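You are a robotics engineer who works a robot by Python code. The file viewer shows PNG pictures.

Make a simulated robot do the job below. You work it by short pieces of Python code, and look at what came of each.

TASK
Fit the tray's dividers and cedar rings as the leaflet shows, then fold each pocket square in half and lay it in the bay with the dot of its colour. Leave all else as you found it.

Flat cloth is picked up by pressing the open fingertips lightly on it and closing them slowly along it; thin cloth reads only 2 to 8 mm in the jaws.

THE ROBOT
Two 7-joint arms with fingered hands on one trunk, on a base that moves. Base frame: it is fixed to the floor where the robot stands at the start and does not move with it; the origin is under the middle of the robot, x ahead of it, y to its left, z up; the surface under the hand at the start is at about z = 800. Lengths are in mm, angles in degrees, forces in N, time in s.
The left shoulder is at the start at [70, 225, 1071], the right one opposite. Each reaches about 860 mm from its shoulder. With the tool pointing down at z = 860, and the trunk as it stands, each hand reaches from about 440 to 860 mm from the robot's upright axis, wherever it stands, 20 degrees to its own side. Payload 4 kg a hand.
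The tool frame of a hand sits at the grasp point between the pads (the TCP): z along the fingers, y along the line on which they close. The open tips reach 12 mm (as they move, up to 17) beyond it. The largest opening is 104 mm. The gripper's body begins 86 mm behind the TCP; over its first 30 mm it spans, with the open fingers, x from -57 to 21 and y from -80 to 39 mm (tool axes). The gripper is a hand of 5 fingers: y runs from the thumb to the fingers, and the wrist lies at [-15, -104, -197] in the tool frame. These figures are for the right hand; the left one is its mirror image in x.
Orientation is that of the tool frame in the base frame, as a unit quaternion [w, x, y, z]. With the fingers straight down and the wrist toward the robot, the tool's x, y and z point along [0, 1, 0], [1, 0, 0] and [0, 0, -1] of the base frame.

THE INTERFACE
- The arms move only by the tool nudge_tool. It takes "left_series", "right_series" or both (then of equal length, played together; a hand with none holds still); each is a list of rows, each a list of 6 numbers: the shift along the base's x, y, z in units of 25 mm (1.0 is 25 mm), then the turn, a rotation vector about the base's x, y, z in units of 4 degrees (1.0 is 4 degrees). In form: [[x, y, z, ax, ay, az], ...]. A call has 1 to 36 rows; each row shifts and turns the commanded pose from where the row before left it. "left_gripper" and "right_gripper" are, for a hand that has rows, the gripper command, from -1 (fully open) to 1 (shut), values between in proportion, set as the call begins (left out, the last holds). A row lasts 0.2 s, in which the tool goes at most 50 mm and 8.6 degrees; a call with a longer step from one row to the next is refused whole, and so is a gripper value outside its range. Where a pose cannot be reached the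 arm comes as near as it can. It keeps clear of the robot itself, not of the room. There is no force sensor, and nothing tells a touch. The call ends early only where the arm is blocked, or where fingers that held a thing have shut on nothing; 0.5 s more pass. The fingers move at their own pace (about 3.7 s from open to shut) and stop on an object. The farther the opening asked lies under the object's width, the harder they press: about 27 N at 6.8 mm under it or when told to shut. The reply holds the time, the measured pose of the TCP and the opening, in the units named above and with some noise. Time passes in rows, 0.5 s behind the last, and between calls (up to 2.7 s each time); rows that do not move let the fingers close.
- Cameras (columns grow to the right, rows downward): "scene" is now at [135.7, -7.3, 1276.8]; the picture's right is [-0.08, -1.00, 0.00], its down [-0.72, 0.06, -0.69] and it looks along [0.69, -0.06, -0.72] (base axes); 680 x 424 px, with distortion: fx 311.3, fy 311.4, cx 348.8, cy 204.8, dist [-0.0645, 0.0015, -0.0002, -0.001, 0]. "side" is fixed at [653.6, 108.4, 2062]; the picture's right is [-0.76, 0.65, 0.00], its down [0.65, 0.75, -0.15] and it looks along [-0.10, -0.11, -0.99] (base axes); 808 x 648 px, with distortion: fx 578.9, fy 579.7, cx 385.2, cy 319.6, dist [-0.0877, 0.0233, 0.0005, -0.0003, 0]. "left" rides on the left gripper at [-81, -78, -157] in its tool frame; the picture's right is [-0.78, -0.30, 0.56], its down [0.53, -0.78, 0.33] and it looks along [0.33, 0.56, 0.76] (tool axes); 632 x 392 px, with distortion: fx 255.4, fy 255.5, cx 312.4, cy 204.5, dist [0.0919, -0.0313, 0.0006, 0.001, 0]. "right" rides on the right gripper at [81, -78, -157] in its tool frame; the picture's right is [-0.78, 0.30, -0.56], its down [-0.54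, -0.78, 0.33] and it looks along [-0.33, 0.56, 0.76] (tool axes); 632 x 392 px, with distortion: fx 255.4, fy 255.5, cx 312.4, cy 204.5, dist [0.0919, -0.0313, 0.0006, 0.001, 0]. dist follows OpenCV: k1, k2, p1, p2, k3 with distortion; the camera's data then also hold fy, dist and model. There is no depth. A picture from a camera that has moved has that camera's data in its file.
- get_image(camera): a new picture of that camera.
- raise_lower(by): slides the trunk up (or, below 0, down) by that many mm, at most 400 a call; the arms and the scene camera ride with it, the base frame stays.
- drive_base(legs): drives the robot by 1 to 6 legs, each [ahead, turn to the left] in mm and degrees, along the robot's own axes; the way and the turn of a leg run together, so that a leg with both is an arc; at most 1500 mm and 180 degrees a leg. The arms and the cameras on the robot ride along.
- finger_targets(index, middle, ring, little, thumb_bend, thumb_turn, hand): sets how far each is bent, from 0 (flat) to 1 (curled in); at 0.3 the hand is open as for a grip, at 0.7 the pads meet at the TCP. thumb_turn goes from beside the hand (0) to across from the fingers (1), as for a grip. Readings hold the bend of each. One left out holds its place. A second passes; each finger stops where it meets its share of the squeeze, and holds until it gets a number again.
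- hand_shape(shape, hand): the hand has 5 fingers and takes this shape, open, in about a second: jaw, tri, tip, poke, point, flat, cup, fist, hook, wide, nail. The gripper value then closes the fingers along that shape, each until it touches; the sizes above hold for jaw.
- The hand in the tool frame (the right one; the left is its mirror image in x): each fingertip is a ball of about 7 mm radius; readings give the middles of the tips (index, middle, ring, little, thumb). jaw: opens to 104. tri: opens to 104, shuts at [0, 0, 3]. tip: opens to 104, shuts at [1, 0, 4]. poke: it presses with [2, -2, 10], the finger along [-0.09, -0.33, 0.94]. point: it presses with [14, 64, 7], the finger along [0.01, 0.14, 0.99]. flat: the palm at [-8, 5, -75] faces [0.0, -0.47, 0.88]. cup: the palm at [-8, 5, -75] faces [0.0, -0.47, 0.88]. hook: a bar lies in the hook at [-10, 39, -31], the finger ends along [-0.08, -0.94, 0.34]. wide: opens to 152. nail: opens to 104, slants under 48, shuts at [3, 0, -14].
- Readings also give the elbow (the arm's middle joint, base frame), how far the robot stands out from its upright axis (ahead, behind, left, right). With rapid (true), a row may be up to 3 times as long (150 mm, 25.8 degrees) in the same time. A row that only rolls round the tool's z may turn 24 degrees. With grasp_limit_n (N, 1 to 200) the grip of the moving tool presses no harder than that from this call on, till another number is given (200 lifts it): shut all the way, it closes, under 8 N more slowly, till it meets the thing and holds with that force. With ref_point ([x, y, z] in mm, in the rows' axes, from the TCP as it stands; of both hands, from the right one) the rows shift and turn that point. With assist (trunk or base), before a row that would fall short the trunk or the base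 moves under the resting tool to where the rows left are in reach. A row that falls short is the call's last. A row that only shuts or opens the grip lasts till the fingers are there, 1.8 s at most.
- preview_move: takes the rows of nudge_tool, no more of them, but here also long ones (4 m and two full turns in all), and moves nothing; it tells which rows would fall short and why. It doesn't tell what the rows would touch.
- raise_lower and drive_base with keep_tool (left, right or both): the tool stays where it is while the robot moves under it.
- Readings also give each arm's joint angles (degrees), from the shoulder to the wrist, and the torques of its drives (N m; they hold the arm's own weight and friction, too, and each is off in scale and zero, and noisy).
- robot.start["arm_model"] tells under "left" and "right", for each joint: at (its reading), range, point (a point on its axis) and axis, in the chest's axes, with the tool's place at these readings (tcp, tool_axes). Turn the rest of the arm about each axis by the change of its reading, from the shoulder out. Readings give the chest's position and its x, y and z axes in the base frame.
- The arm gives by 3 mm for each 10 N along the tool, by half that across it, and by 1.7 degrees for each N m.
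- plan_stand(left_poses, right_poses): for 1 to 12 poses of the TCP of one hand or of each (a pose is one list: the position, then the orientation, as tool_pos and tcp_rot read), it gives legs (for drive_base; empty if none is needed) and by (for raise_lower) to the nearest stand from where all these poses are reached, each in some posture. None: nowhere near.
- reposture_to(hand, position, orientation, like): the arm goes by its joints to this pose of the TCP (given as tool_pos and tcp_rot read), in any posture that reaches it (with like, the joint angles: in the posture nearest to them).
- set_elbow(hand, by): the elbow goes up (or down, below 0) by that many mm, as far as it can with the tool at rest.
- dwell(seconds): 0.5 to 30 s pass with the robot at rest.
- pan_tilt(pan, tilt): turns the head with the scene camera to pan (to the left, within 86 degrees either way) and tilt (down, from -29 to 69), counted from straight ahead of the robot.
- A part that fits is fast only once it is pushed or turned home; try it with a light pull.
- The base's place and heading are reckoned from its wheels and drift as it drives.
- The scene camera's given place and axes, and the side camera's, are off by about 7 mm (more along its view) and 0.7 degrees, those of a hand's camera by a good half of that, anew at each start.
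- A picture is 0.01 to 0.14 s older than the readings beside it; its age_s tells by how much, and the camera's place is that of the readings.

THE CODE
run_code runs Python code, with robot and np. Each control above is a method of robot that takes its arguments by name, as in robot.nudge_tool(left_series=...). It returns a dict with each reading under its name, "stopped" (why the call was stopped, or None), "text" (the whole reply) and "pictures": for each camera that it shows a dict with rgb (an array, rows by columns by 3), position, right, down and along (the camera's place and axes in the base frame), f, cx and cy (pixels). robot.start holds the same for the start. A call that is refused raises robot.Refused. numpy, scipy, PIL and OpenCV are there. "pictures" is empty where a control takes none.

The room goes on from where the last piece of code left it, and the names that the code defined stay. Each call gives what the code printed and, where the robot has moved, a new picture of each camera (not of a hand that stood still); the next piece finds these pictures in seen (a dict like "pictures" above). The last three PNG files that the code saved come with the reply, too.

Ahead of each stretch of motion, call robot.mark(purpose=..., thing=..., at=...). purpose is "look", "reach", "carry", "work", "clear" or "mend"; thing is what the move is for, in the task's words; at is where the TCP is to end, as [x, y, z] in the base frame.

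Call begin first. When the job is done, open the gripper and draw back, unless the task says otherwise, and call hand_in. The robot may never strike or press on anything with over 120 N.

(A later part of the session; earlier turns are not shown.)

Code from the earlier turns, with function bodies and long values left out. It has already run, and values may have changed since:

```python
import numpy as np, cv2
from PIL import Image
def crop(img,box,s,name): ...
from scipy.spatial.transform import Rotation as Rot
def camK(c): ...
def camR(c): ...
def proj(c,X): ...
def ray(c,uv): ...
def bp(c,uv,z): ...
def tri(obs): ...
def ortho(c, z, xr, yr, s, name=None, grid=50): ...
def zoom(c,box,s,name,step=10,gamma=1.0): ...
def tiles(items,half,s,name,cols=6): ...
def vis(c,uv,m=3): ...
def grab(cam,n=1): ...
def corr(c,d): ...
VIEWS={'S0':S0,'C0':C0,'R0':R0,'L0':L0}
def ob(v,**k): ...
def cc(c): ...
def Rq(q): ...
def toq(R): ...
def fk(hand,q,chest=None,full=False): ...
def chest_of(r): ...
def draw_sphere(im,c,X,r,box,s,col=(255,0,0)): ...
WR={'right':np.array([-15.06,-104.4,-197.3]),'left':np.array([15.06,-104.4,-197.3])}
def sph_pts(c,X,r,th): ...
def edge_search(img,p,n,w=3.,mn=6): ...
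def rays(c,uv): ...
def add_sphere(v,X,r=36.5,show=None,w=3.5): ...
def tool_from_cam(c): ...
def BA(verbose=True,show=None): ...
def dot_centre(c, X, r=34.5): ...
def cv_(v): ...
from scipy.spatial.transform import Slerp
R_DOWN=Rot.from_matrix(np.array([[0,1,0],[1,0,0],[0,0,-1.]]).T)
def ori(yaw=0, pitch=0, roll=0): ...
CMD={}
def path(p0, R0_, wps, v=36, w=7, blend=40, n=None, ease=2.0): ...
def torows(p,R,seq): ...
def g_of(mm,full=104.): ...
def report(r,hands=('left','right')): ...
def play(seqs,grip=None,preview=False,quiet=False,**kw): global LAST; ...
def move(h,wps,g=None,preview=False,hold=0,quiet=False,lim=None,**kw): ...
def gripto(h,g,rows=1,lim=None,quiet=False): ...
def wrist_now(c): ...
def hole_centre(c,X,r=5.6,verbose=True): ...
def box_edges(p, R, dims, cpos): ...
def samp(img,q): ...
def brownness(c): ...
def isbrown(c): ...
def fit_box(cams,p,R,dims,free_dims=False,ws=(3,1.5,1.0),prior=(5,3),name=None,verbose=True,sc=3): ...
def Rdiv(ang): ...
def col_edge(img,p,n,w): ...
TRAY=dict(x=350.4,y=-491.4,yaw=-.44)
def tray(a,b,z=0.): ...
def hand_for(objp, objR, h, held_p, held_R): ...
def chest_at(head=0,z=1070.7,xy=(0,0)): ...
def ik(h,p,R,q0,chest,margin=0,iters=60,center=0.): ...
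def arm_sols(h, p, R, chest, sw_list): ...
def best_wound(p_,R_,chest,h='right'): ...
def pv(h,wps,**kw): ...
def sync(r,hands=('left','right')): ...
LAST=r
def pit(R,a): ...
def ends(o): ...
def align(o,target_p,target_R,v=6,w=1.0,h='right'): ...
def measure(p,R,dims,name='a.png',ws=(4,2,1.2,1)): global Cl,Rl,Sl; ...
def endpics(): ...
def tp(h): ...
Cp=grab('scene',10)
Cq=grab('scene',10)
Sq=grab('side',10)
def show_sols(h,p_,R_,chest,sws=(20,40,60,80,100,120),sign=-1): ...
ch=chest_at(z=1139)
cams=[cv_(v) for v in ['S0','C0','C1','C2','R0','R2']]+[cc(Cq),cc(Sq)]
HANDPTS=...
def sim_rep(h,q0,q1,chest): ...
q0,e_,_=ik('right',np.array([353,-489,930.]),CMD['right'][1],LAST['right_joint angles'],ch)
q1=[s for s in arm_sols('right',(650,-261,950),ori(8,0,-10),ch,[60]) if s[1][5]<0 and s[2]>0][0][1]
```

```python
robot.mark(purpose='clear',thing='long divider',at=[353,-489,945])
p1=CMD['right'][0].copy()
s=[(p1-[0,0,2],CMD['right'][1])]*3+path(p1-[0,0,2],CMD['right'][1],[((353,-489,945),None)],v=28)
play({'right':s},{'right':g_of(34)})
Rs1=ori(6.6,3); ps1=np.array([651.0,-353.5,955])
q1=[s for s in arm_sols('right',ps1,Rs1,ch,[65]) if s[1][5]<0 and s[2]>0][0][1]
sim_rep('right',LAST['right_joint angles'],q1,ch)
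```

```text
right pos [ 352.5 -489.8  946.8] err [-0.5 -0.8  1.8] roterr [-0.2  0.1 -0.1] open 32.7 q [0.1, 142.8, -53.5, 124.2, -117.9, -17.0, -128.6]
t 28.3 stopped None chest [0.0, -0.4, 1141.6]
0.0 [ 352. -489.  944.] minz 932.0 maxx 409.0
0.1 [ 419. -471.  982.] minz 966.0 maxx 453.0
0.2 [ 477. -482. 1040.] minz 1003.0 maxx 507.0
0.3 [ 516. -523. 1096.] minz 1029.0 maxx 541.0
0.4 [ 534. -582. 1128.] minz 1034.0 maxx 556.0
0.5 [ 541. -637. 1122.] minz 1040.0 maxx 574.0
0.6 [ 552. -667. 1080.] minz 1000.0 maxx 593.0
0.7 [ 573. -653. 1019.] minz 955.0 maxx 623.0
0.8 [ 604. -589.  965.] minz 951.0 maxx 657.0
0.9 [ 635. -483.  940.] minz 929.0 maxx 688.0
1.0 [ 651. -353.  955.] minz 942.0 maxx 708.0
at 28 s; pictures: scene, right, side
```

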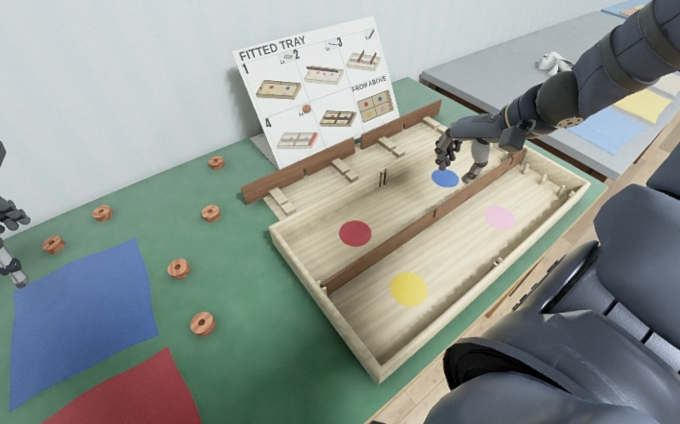

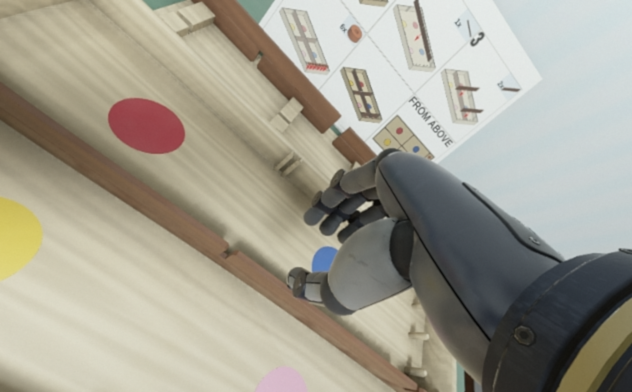

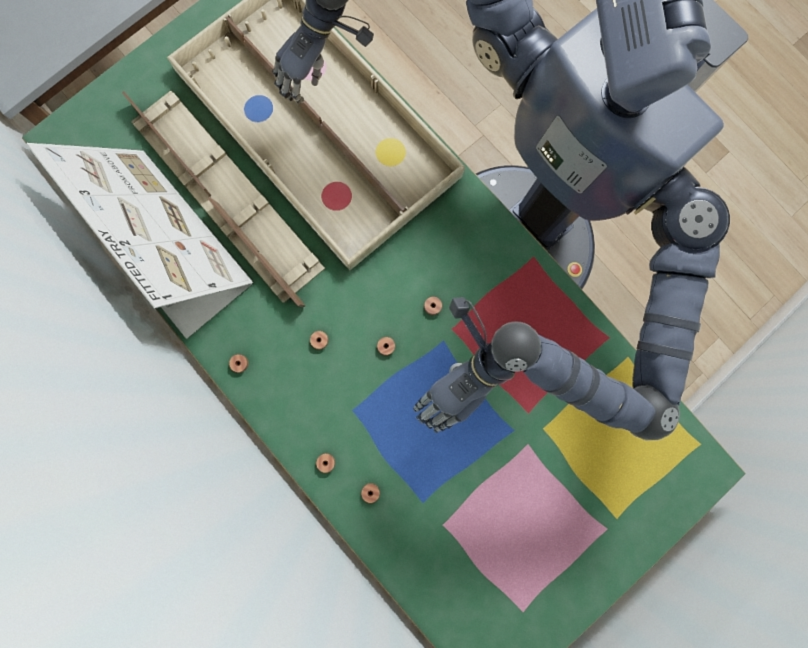

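```python
VIEWS['R6']=grab('right',8); VIEWS['C6']=grab('scene',10); VIEWS['S6']=grab('side',10)
robot.mark(purpose='reach',thing='first cross divider',at=[651,-353.5,842])
ps=np.array([605.,-353.5,960])
q1=[s for s in arm_sols('right',ps,Rs1,ch,[65]) if s[1][5]<0 and s[2]>0][0][1]
try:
    r=robot.reposture_to(hand='right',position=[float(a) for a in ps],orientation=[float(a) for a in toq(Rs1)],like=[float(a) for a in q1]); LAST=r
    CMD['right']=[ps,Rs1]; report(r,['right'])
except robot.Refused as e: print('refused',e)
```

```text
right pos [ 605.4 -353.6  960.5] err [ 0.4 -0.1  0.5] roterr [ 0.2 -0.1  0.2] open 32.7 q [53.9, 58.9, -38.6, 97.8, 60.0, -73.1, 20.5]
t 32.9 stopped None chest [0.1, -0.2, 1141.6]
at 33 s; pictures: scene, right, side
```

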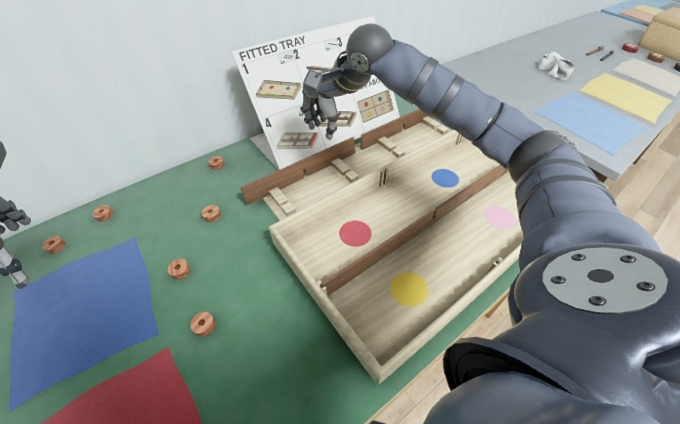

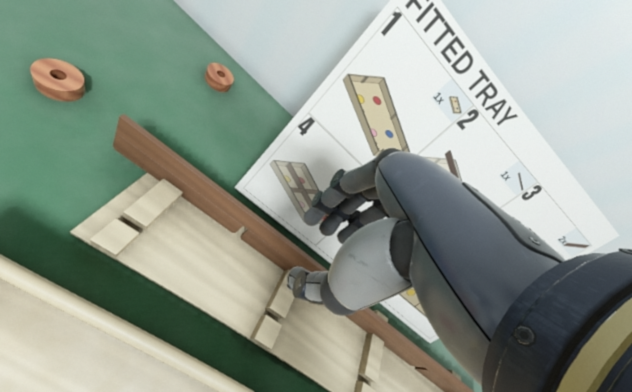

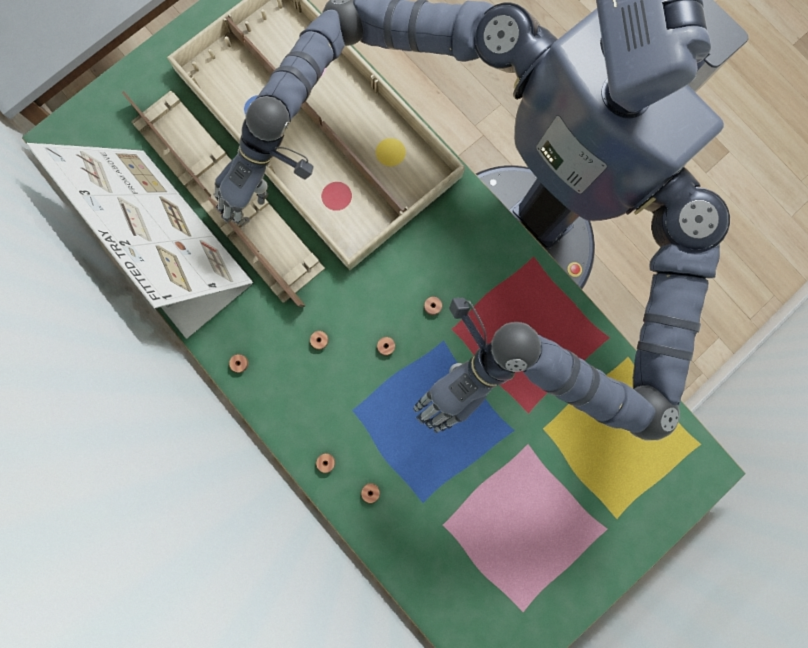

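```python
VIEWS['R7']=grab('right',8); VIEWS['C7']=grab('scene',10); VIEWS['S7']=grab('side',10)
print(pv('right',[((652,-353.5,885),None),((652,-353.5,841),None),((652,-353.5,915),None),((380,-456,915),ori(96.6,3)),((380,-456,835),None)]))
move('right',[((652,-353.5,890),None),((652,-353.5,841),None)],v=24)
r=gripto('right',1); print(r['right_fingertips'])
robot.mark(purpose='carry',thing='first cross divider',at=[380,-456,841])
move('right',[((652,-353.5,912),None)],v=16)
SD=np.array([315.5,5.65,47.4])
o=measure((651,-323.5,902.5),Rdiv(89.56),SD,ws=(6,3,1.5,1))
```

```text
(23, 'every row is in reach')
right pos [ 652.6 -353.5  840.6] err [ 0.6  0.  -0.4] roterr [-0.  -0.1  0.2] open 32.7 q [47.1, 49.8, -42.4, 82.5, 52.7, -58.5, 14.9]
t 34.9 stopped None chest [0.2, -0.2, 1141.6]
right pos [ 652.1 -353.2  840.6] err [ 0.1  0.3 -0.4] roterr [ 0.1 -0.   0.5] open 0.0 q [47.1, 49.9, -42.4, 82.6, 52.8, -58.6, 14.7]
t 37.0 stopped None chest [0.1, -0.0, 1141.6]
[[7.4, 8.1, 3.8], [-12.7, 6.2, 2.8], [-27.8, 3.7, 1.1], [-43.7, 5.1, -12.6], [2.5, -7.6, 2.6]]
right pos [ 652.4 -353.6  911.9] err [ 0.4 -0.1 -0.1] roterr [-0.1 -0.  -0.1] open 0.0 q [54.3, 51.6, -42.0, 85.8, 55.9, -67.0, 15.9]
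t 38.7 stopped None chest [0.3, -0.2, 1141.2]
centre [ 658.62 -322.16  901.17] dims [315.5    5.65  47.4 ] axes L [ 0.1764  0.9821 -0.0654] H [0.0469 0.0579 0.9972]
[('scene', '0+-', 75, -0.05), ('scene', '0-+', 68, 0.21), ('scene', '-0+', 2, -0.15), ('scene', '++0', 11, -0.13), ('scene', '-+0', 11, 0.2), ('side', '0+-', 43, 0.74), ('side', '0-+', 48, -0.08), ('side', '-0+', 1, -1.16), ('side', '-+0', 11, -0.24), ('right', '0+-', 69, -0.05), ('right', '0-+', 58, 0.04), ('right', '+0+', 1, 1.11), ('right', '++0', 11, -0.06), ('right', '-+0', 2, 1.83)]
end 1 bottom [332.5 325.4 867.2] top [334.7 328.1 914.5]
end -1 bottom [279.2  15.1 887.8] top [281.4  17.8 935.1]
at 39 s; pictures: scene, right, side, a.png
```

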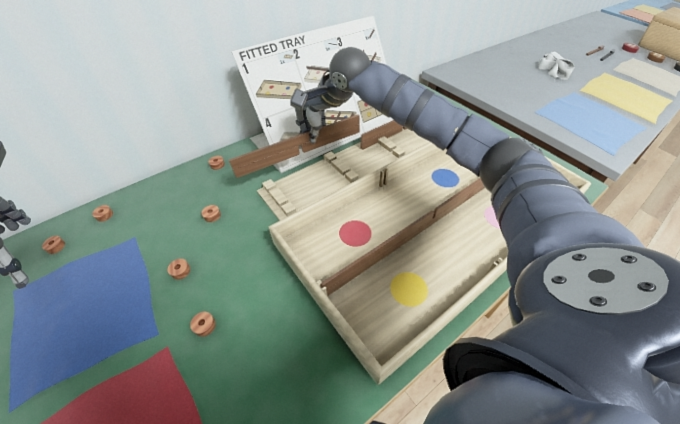

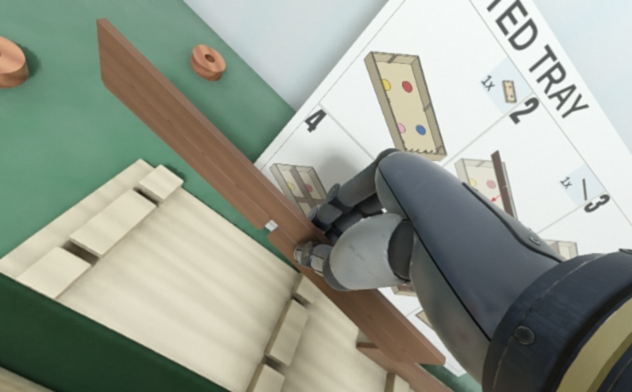

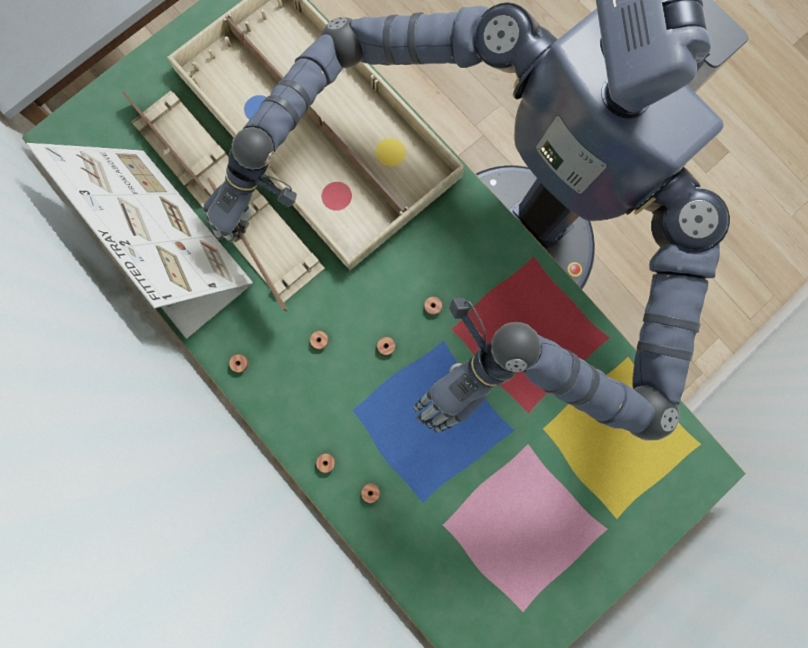

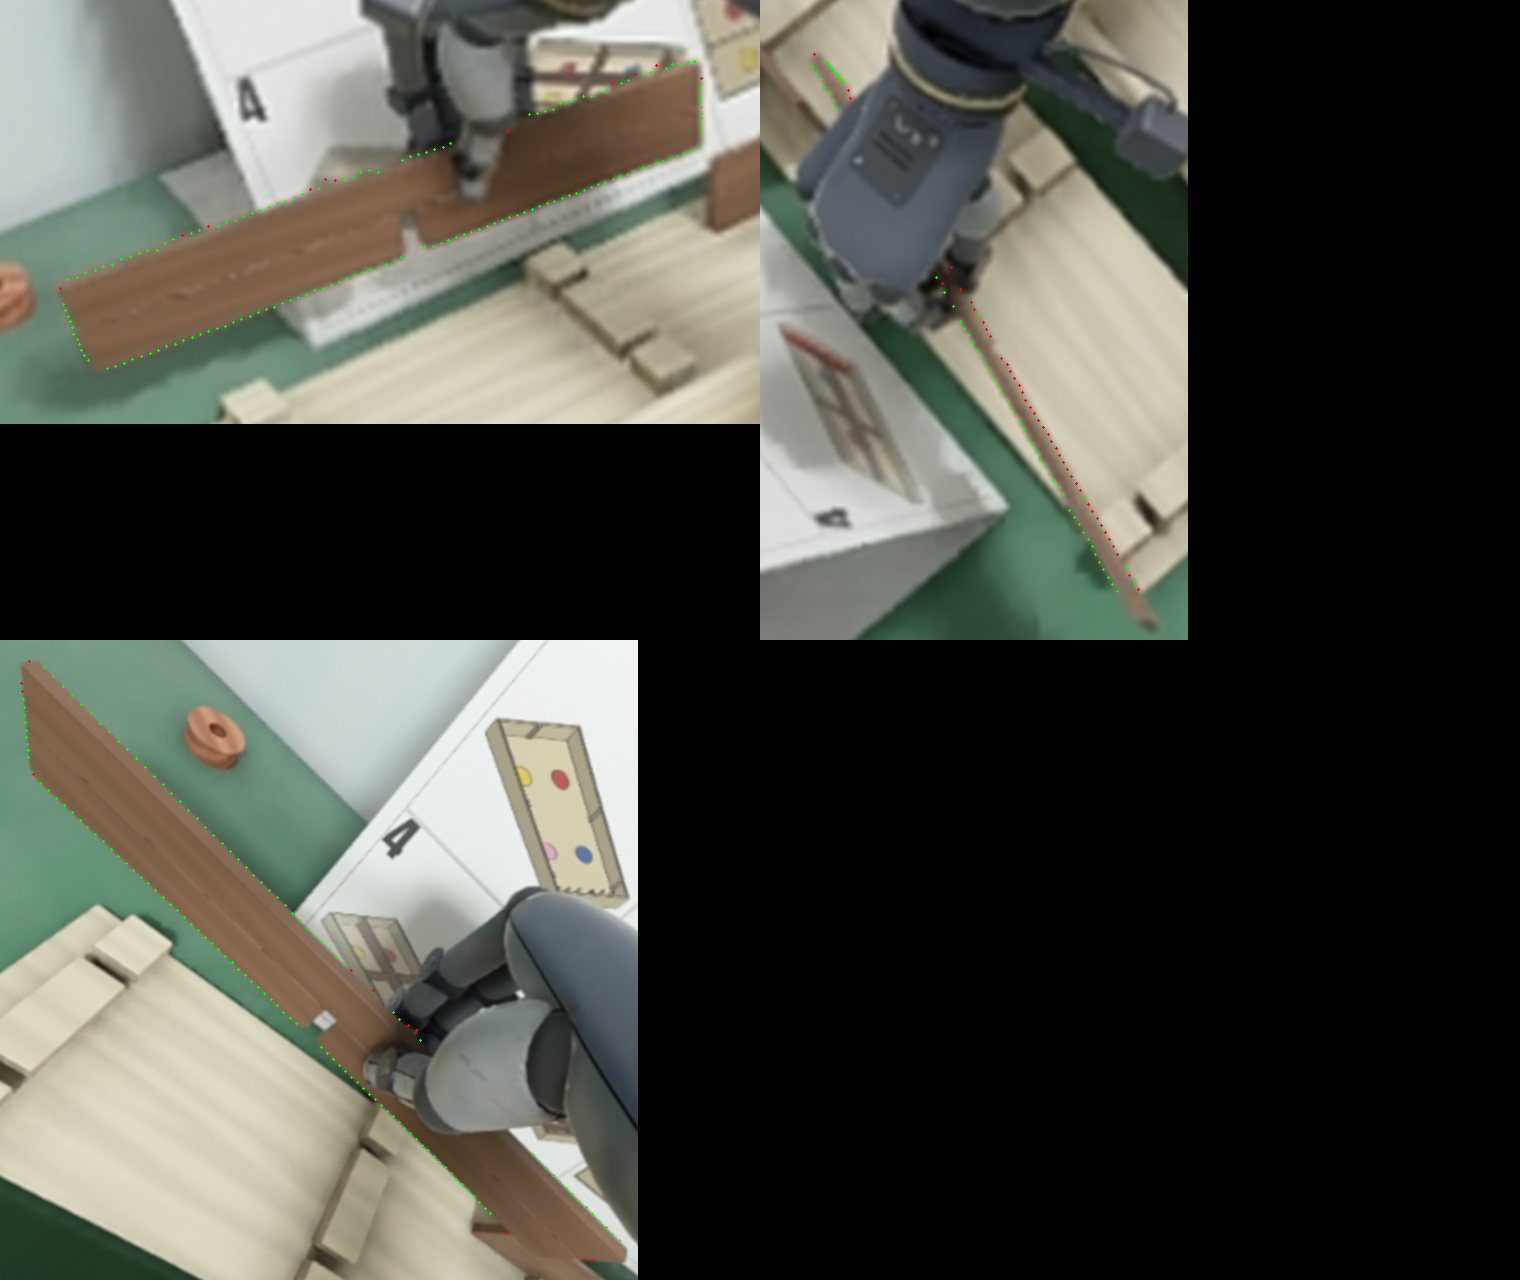

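```python
def tloc(X):
    t=np.radians(TRAY['yaw']); M=np.array([[np.cos(t),np.sin(t),0],[-np.sin(t),np.cos(t),0],[0,0,1]]); return M@(np.array(X)-tray(0,0))
for v,uvs in [('R2',[(186.5,348.5),(211,357)]),('R3',[(210.5,360),(241,372)])]:
    print(v,[tloc(bp(cc(VIEWS[v]),u,856)).round(1) for u in uvs])
def ortho_t(c,z,ar,br,s):
    A,B=np.meshgrid(np.arange(ar[1],ar[0],-1/s),np.arange(br[1],br[0],-1/s),indexing='ij'); t=np.radians(TRAY['yaw'])
    X=np.stack([TRAY['x']+A*np.cos(t)-B*np.sin(t),TRAY['y']+A*np.sin(t)+B*np.cos(t),0*A+z],-1).reshape(-1,3)
    uv=proj(c,X).astype(np.float32); im=np.ascontiguousarray(cv2.remap(c['rgb'],uv[:,0].reshape(A.shape),uv[:,1].reshape(A.shape),cv2.INTER_CUBIC))
    for a in np.arange(np.ceil(ar[0]/10)*10,ar[1],10):
        cv2.putText(im,str(int(a)),(0,int((ar[1]-a)*s)+4),0,.35,(255,0,255),1)
        for b in np.arange(np.ceil(br[0]/10)*10,br[1],10): cv2.circle(im,(int(round((br[1]-b)*s)),int(round((ar[1]-a)*s))),1,(0,255,255),-1)
    for b in np.arange(np.ceil(br[0]/10)*10,br[1],10): cv2.putText(im,str(int(b)),(int((br[1]-b)*s)-10,10),0,.35,(255,0,255),1)
    return im
rows=[]
for ar in [(135,175),(-20,20),(-175,-135)]:
    rows.append(np.hstack([ortho_t(cc(VIEWS[v]),856,ar,(10,60),7) for v in ['R6' if ar[0]<100 else 'R3','S6','C6']]+[ortho_t(cc(VIEWS[v]),856,ar,(-278,-228),7) for v in ['S6','C6']]))
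Image.fromarray(np.vstack(rows)).save('a.png')
for ang in (179.56,-0.44):
    pT,RT=hand_for(tray(0,35,893),Rdiv(ang),'right',o[0],o[1]); print(pT.round(1),(RT*R_DOWN.inv()).as_rotvec(degrees=True).round(1))
    show_sols('right',pT-[0,0,30],RT,ch)
    print(pv('right',[((590,-375,930),None),(pT,RT),(pT-[0,0,66],None)],v=25,w=6))
```

```text
R2 [array([156.1,  42.2, 856. ]), array([156.3,  26.2, 856. ])]
R3 [array([156.2,  41.6, 856. ]), array([156. ,  25.6, 856. ])]
[ 383.3 -457.9  901.7] [  7.7  -1.4 106.2]
     80 [  30.   74.  -29.   80.  117. -104. -102.] 11 [ 133. -540. 1063.]
     100 [  83.   81.  -97.   80.  131.  -93. -110.] 22 [ 141. -548. 1128.]
     120 [ -52.  107.   23.   80.  146.  -85. -120.] 14 [ 164. -538. 1190.]
(25, 'every row is in reach')
[ 318.  -454.9  901.7] [ -1.3  -7.1 -73.6]
     20 [  -7.   17.   25.  144.  -15. -115.   45.] 0 [  49. -332.  827.]
     60 [ -24.   52.   20.  144.   14. -115.   88.] 0 [   6. -488.  949.]
     80 [ -38.   69.   24.  144.   26. -108.  108.] 0 [  16. -536. 1040.]
     100 [  83.   97. -106.  144.   35.  -98.  125.] 0 [  47. -555. 1136.]
     120 [ -4. 107. -27. 144.  40. -87. 141.] 0 [  94. -543. 1227.]
(21, 'every row is in reach')
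at 39 s; pictures: scene, side, a.png
```

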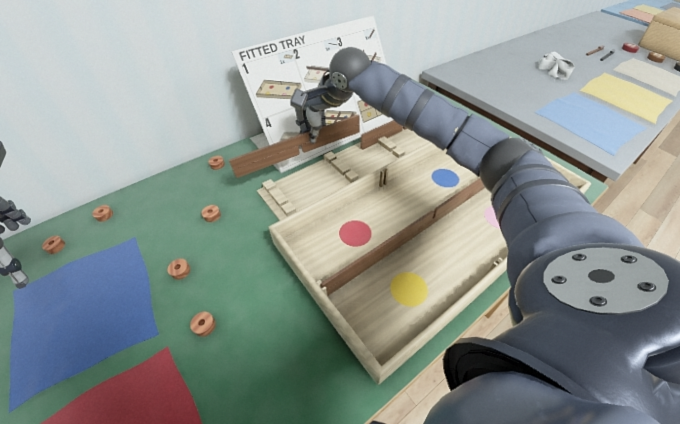

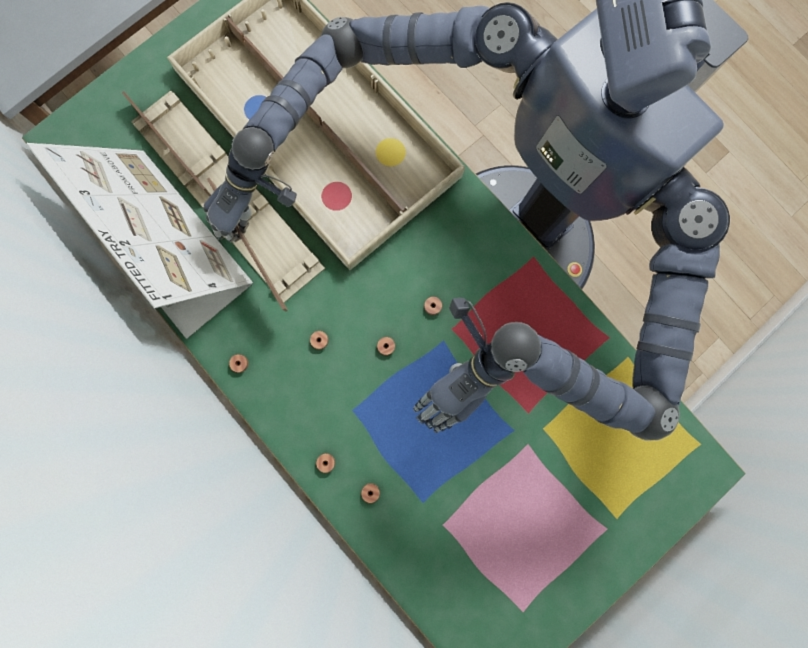

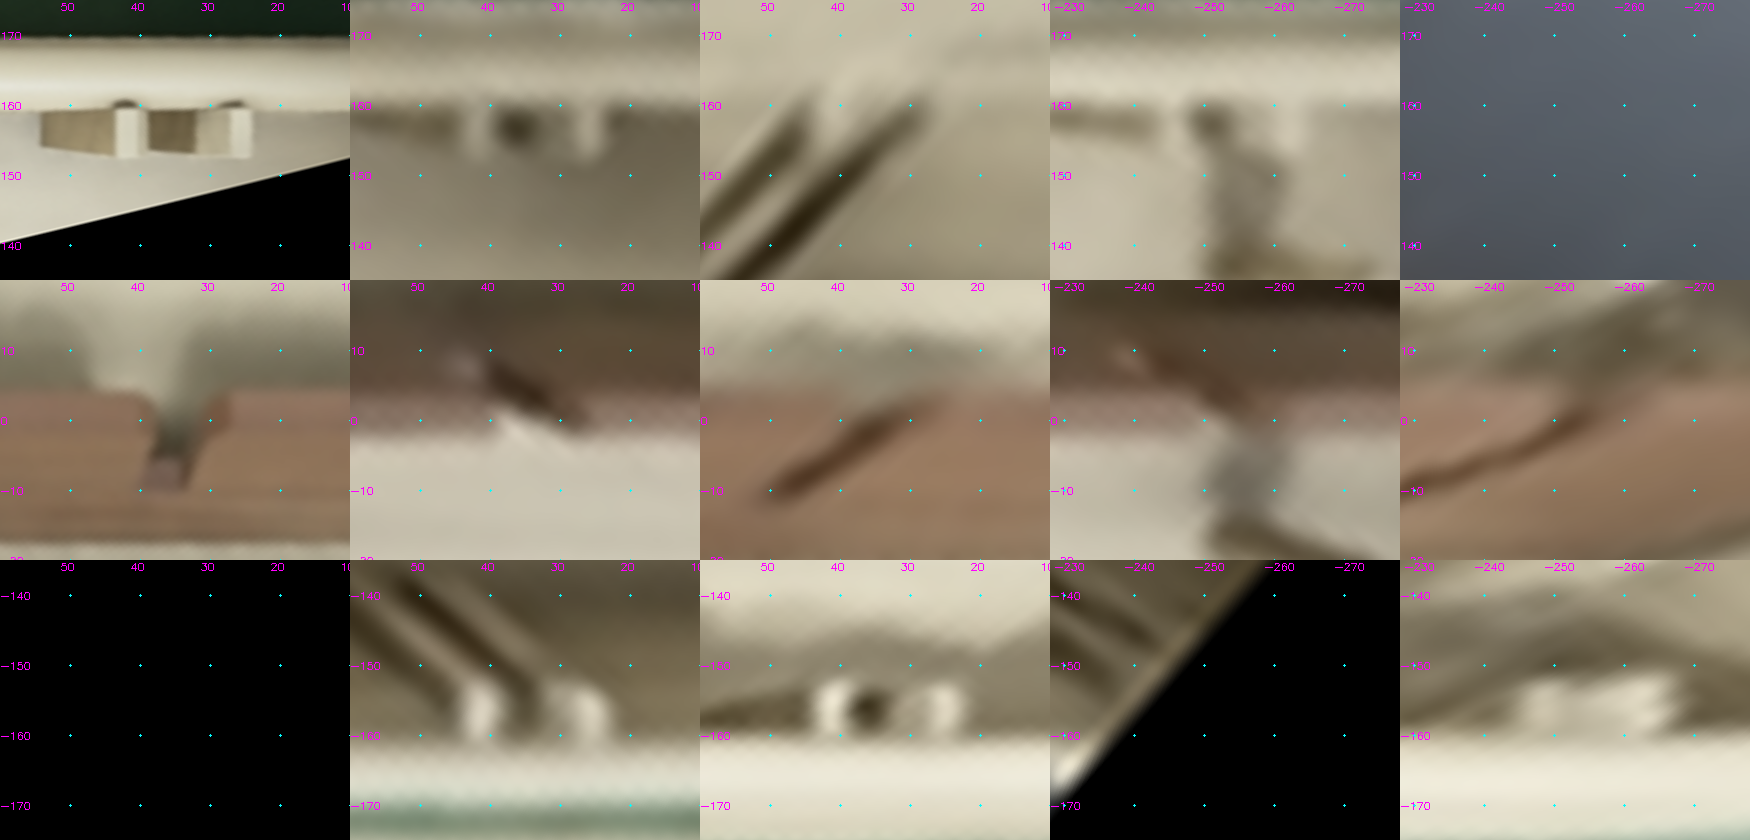

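```python
def ends(o):
    p,R,d=o
    for s in(1,-1): print('end',s,'bottom',tloc(p+s*R[:,0]*d[0]/2-R[:,2]*d[2]/2).round(1),'top',tloc(p+s*R[:,0]*d[0]/2+R[:,2]*d[2]/2).round(1))
pT,RT=hand_for(tray(0,33.5,894),Rdiv(179.56),'right',o[0],o[1])
Rm=Slerp([0,1],Rot.concatenate([CMD['right'][1],RT]))
wp=[((585,-375,932),Rm(.1)),(pT+[25,5,24],Rm(.9)),(pT,RT)]
print(pv('right',wp,v=24,w=6))
move('right',wp,v=24,w=6)
o=measure(tray(0,33.5,894),Rdiv(179.56),SD,ws=(6,3,1.5,1))
```

```text
(21, 'every row is in reach')
right pos [ 383.1 -460.3  902.2] err [-0.2 -0.9 -0.5] roterr [-0.  -0.2  0.1] open 0.0 q [33.2, 76.4, -29.6, 81.4, 119.7, -106.2, -100.2]
t 43.3 stopped None chest [0.3, -0.3, 1140.8]
centre [ 351.54 -460.34  891.45] dims [315.5    5.65  47.4 ] axes L [-0.9976 -0.0681  0.0155] H [0.0149 0.0093 0.9998]
[('scene', '0++', 50, 0.62), ('scene', '0--', 73, -0.04), ('scene', '+0-', 2, -0.48), ('scene', '-0+', 1, 0.64), ('scene', '++0', 11, -0.17), ('scene', '--0', 11, -0.57), ('side', '0++', 51, -0.9), ('side', '0--', 58, 0.1), ('side', '+0+', 2, 0.52), ('side', '-0-', 2, 0.16), ('side', '+-0', 11, 0.2), ('side', '-+0', 11, -0.11), ('right', '0+-', 68, -0.02), ('right', '0-+', 49, 0.0), ('right', '-0+', 1, -2.25), ('right', '++0', 10, -1.19)]
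end 1 bottom [-156.7   18.9  870.2] top [-156.    19.3  917.6]
end -1 bottom [157.8  42.8 865.3] top [158.5  43.2 912.7]
at 43 s; pictures: scene, right, side, a.png
```

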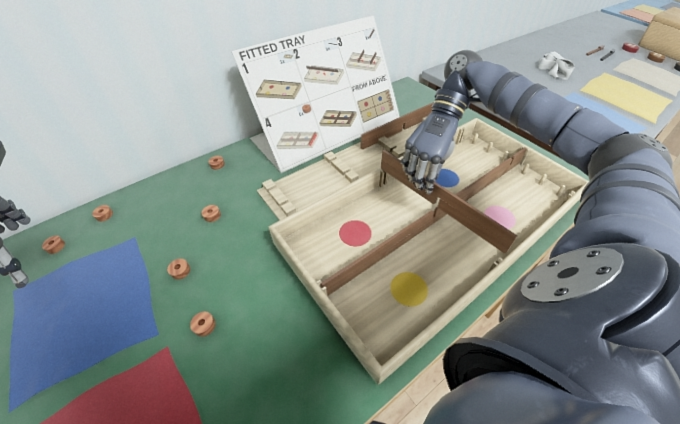

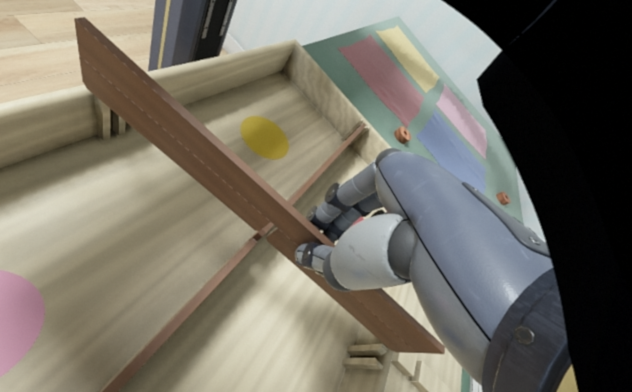

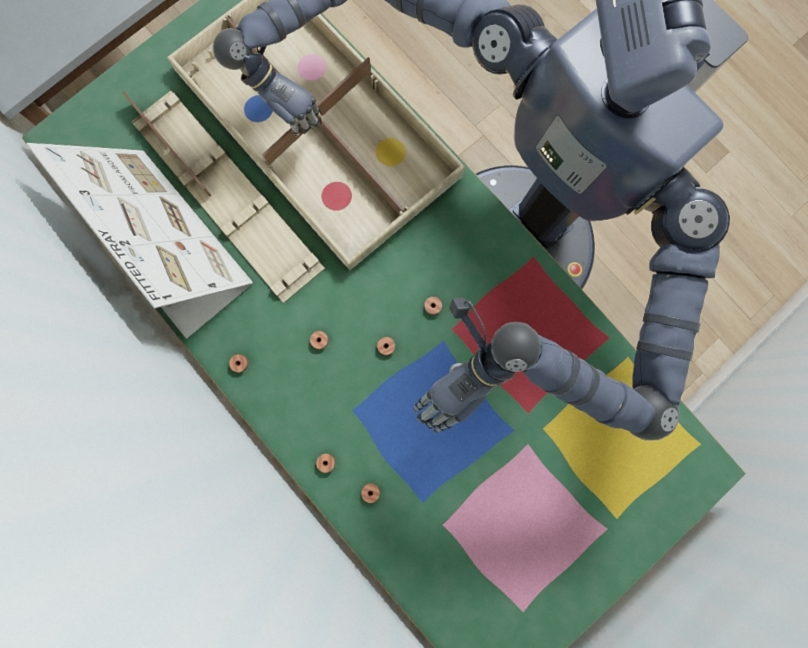

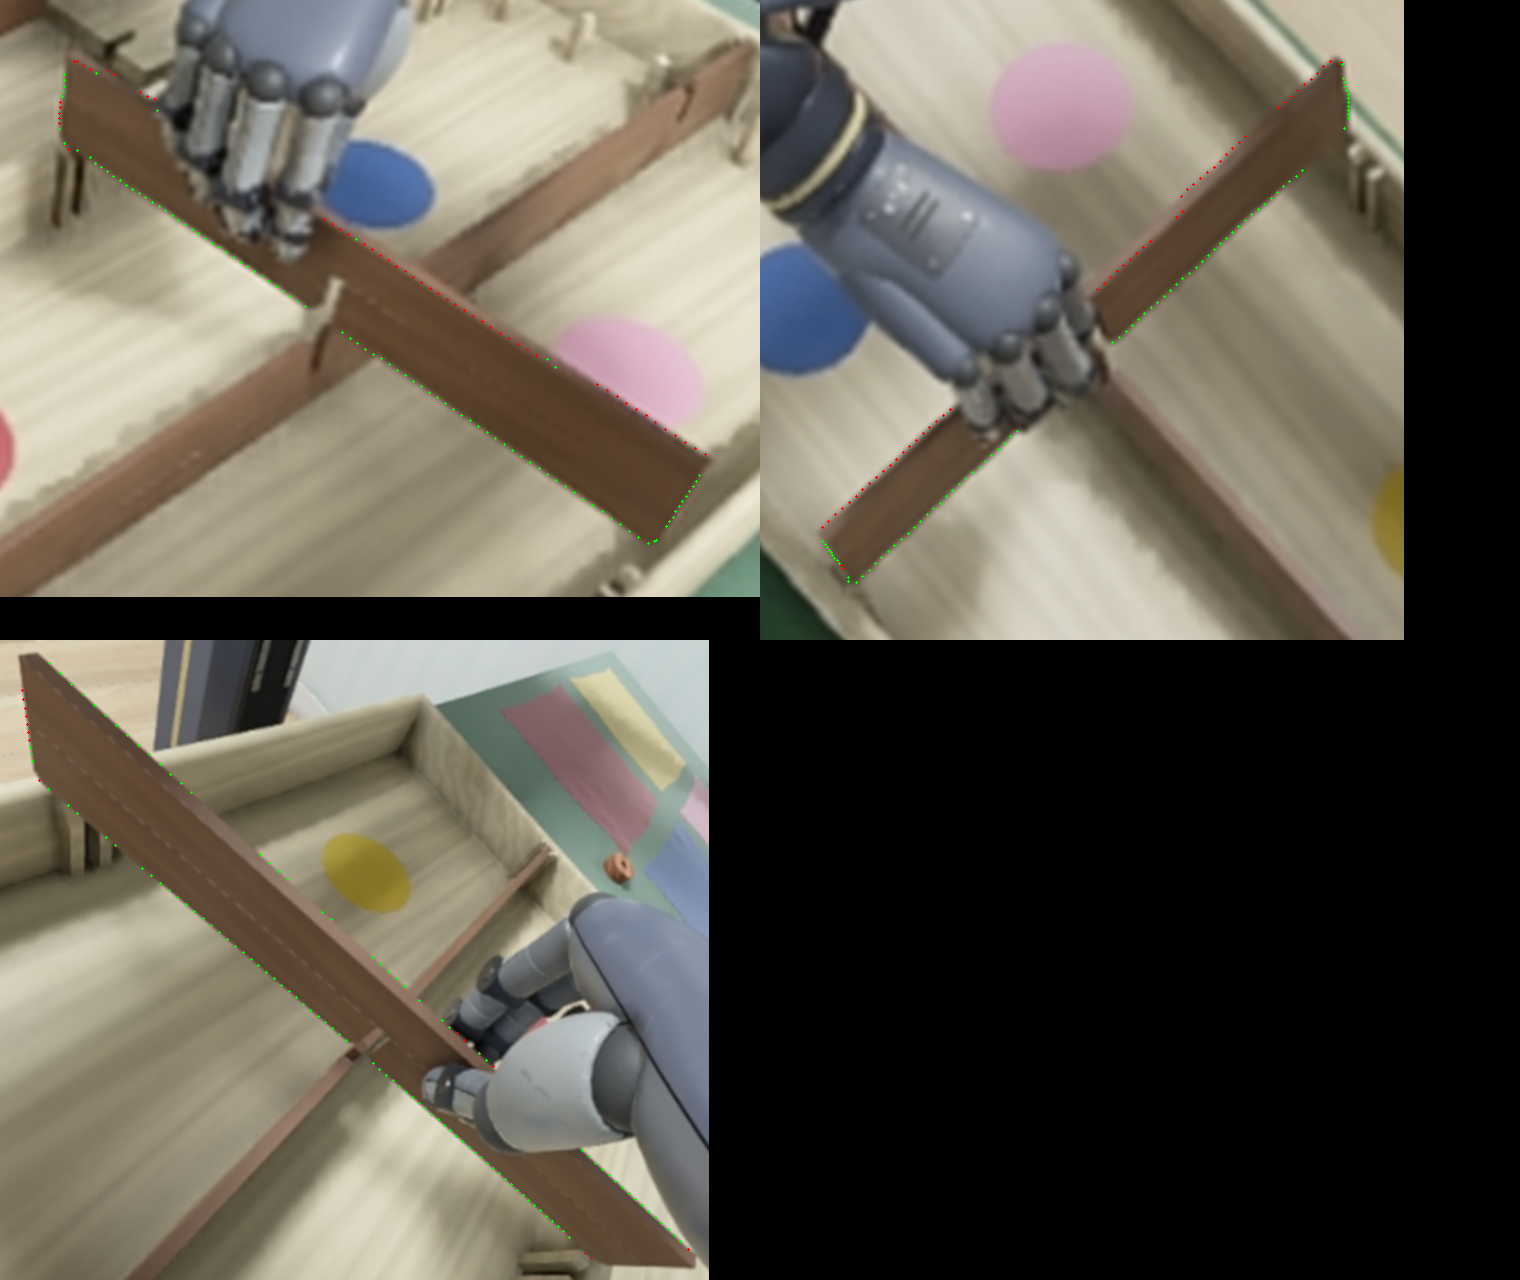

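```python
o2=fit_box([cc(Cl),cc(Sl),cc(Rl)],o[0],o[1],SD,True,ws=(2,1.2,1),prior=(8,8)); ends(o2)
SD=np.array([316,6,48.])
o=fit_box([cc(Cl),cc(Sl),cc(Rl)],o2[0],o2[1],SD,False,ws=(2,1.2,1),prior=(8,8)); ends(o)
align(o,tray(0.3,33.5,884),Rdiv(179.56),v=4,w=1)
o=measure(tray(0,33.5,884),Rdiv(179.56),SD,ws=(3,1.5,1),name=None)
def slotpics(b,name='b.png'):
    it=[]
    for c in (Cl,Sl,Rl):
        for a in(158,0,-158):
            u=proj(cc(c),tray(a,b,856))[0]; it.append((c['cam']+str(a),c,u if vis(c,u) else (50,50)))
    tiles(it,22,9,name,3)
slotpics(33.5)
```

```text
centre [ 353.16 -460.94  892.34] dims [318.18   6.56  47.92] axes L [-0.9976 -0.0672  0.0148] H [ 0.0165 -0.0247  0.9996]
[('scene', '0++', 36, -0.13), ('scene', '0--', 74, -0.01), ('scene', '+0-', 2, -0.25), ('scene', '++0', 11, -0.09), ('scene', '--0', 11, 0.29), ('side', '0++', 42, 0.21), ('side', '0--', 57, 0.01), ('side', '+0+', 2, 0.65), ('side', '+-0', 11, 0.23), ('side', '-+0', 8, 1.27), ('right', '0+-', 71, -0.01), ('right', '0-+', 50, -0.03), ('right', '+0+', 2, 1.96), ('right', '++0', 11, -0.02), ('right', '-+0', 11, 0.18)]
end 1 bottom [-156.5   19.2  870.7] top [-155.7   18.   918.7]
end -1 bottom [160.7  43.  866. ] top [161.5  41.8 913.9]
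centre [ 351.9  -460.93  892.21] dims [316.   6.  48.] axes L [-0.9975 -0.0684  0.0162] H [ 0.0173 -0.016   0.9997]
[('scene', '0++', 43, -0.24), ('scene', '0--', 73, 0.09), ('scene', '+0-', 2, -0.33), ('scene', '-0+', 1, 1.13), ('scene', '++0', 12, -0.17), ('scene', '--0', 12, -0.47), ('side', '0++', 43, -0.1), ('side', '0--', 58, 0.13), ('side', '+0+', 2, 0.58), ('side', '-0-', 2, 0.43), ('side', '+-0', 12, 0.28), ('side', '-+0', 12, 0.24), ('right', '0+-', 72, -0.08), ('right', '0-+', 50, 0.06), ('right', '+0+', 2, 1.6), ('right', '++0', 12, -0.12), ('right', '-+0', 3, 2.15)]
end 1 bottom [-156.7   18.8  870.8] top [-155.8   18.1  918.8]
end -1 bottom [158.4  42.9 865.7] top [159.2  42.1 913.6]
(7, 'every row is in reach')
right pos [ 382.3 -459.2  895.2] err [ 0.1 -0.6  0.2] roterr [ 0.2 -0.   0.2] open 0.0 q [29.4, 79.3, -29.2, 83.6, 121.7, -100.2, -98.9]
t 44.9 stopped None chest [0.2, -0.3, 1140.8]
centre [ 351.66 -459.64  884.85] dims [316.   6.  48.] axes L [-0.9989 -0.0451  0.0097] H [ 0.0116 -0.0409  0.9991]
[('scene', '0++', 42, -0.21), ('scene', '0--', 73, 0.05), ('scene', '+0-', 2, -0.49), ('scene', '-0+', 2, 0.67), ('scene', '++0', 11, -0.21), ('scene', '--0', 11, -0.35), ('side', '0++', 40, -0.08), ('side', '0--', 60, 0.09), ('side', '+0+', 2, 0.51), ('side', '-0-', 2, 0.3), ('side', '+-0', 12, 0.46), ('side', '-+0', 11, 0.39), ('right', '0+-', 70, -0.04), ('right', '0-+', 48, 0.03), ('right', '+0+', 2, 1.86), ('right', '++0', 11, -0.02), ('right', '-+0', 10, 2.07)]
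end 1 bottom [-157.    24.4  862.4] top [-156.5   22.4  910.4]
end -1 bottom [158.5  41.1 859.3] top [159.1  39.1 907.3]
at 45 s; pictures: scene, right, side, b.png
```

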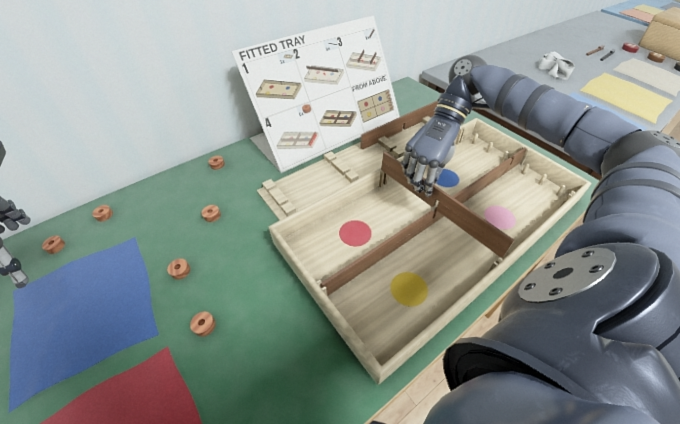

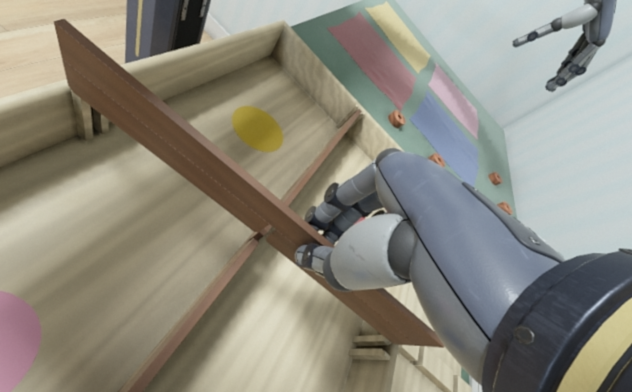

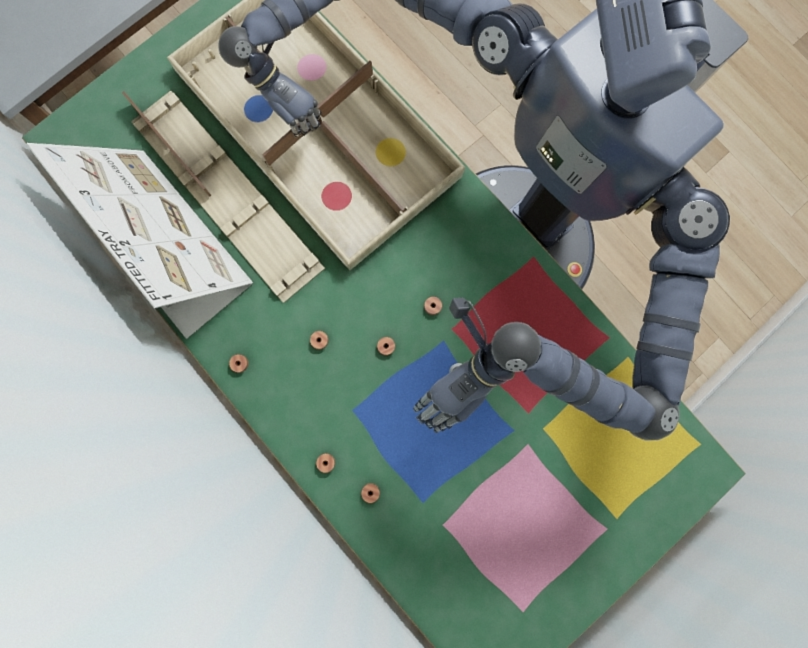

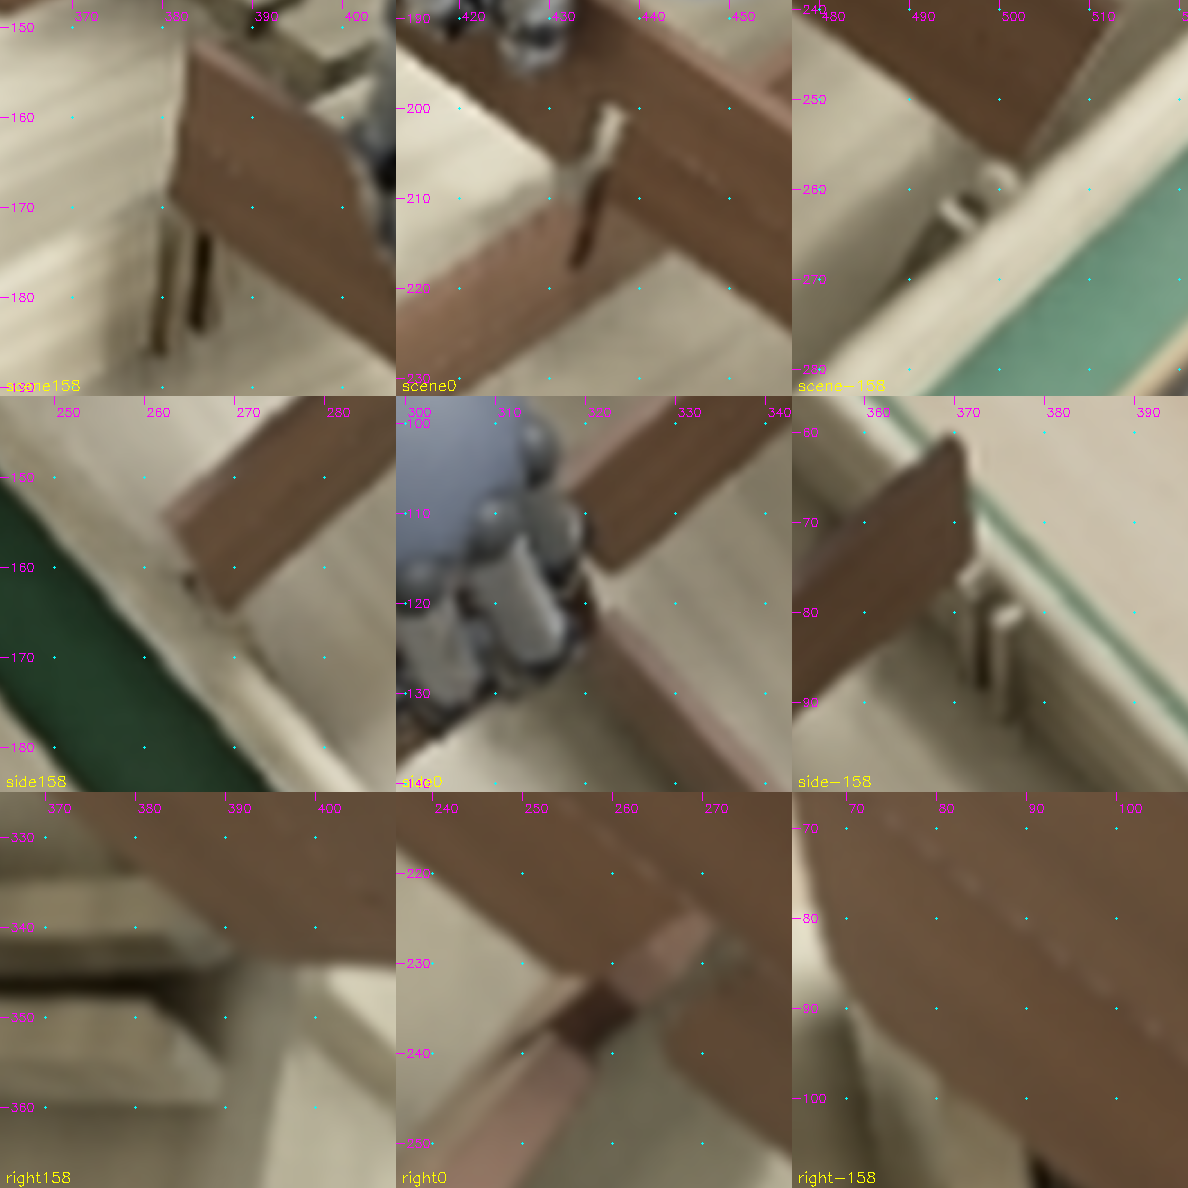

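```python
SD=np.array([318,6.2,48.])
o=fit_box([cc(Cl),cc(Sl),cc(Rl)],o[0],o[1],SD,False,ws=(2,1.2,1),prior=(8,8)); ends(o)
def inhand(o,h='right'):
    p,R=tool_from_cam(Rl); print('in hand',(R.T@(o[0]-p)).round(1),(R.T@o[1][:,0]).round(3),(R.T@o[1][:,2]).round(3),LAST['right_fingertips'])
inhand(o)
align(o,tray(0.3,33.5,883),Rdiv(179.56),v=3,w=.8)
o=measure(tray(0,33.5,883),Rdiv(179.56),SD,ws=(3,1.5,1),name=None); inhand(o)
slotpics(33.5)
```

```text
centre [ 352.73 -459.68  884.95] dims [318.    6.2  48. ] axes L [-0.999  -0.0443  0.0088] H [ 0.0108 -0.0453  0.9989]
[('scene', '0++', 39, -0.16), ('scene', '0--', 74, 0.05), ('scene', '+0-', 2, -0.42), ('scene', '-0+', 1, 1.0), ('scene', '++0', 11, -0.19), ('scene', '--0', 11, 0.35), ('side', '0++', 41, 0.06), ('side', '0--', 60, 0.07), ('side', '+0+', 2, 0.54), ('side', '-0-', 2, 1.24), ('side', '+-0', 11, 0.45), ('side', '-+0', 10, 1.23), ('right', '0+-', 70, -0.03), ('right', '0-+', 45, 0.03), ('right', '+0+', 2, 2.01), ('right', '++0', 11, -0.04), ('right', '-+0', 11, 0.58)]
end 1 bottom [-157.    24.6  862.4] top [-156.4   22.4  910.3]
end -1 bottom [160.6  41.1 859.6] top [161.1  38.9 907.5]
in hand [29.4  5.2 11.4] [0.985 0.166 0.043] [ 0.036  0.043 -0.998] [[6.0, 8.6, 3.6], [-11.3, 7.0, 3.1], [-28.1, 3.2, 0.1], [-43.7, 5.1, -12.6], [-0.1, -6.9, 2.6]]
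(7, 'every row is in reach')
right pos [ 379.6 -458.9  892.8] err [-0.8 -1.  -0.5] roterr [-0.1 -0.   0.2] open 0.0 q [26.8, 82.5, -29.3, 87.3, 122.0, -94.8, -96.6]
t 46.4 stopped None chest [0.2, -0.3, 1140.8]
centre [ 349.91 -458.45  882.04] dims [318.    6.2  48. ] axes L [-0.9999  0.0072 -0.0119] H [-0.0119 -0.0027  0.9999]
[('scene', '0++', 40, -0.13), ('scene', '0--', 73, 0.11), ('scene', '+0-', 2, 0.88), ('scene', '-0+', 1, 1.0), ('scene', '++0', 11, -0.41), ('scene', '--0', 11, 0.2), ('side', '0++', 42, 0.02), ('side', '0--', 60, 0.01), ('side', '+0+', 2, 0.41), ('side', '-0-', 1, 1.24), ('side', '+-0', 11, 0.14), ('side', '-+0', 11, 0.77), ('right', '0+-', 64, -0.03), ('right', '0-+', 49, 0.08), ('right', '+0+', 2, 1.78), ('right', '-0+', 1, 2.01), ('right', '++0', 11, 0.09), ('right', '-+0', 11, 0.72)]
end 1 bottom [-159.4   32.9  856.2] top [-160.    32.8  904.2]
end -1 bottom [158.5  33.1 859.9] top [158.   32.9 907.9]
in hand [29.5  5.1 11.8] [0.985 0.165 0.054] [ 0.049  0.036 -0.998] [[6.0, 8.6, 3.6], [-11.3, 7.0, 3.1], [-27.1, 2.7, -0.1], [-43.7, 5.1, -12.6], [-0.1, -6.9, 2.6]]
at 46 s; pictures: scene, right, side, b.png
```

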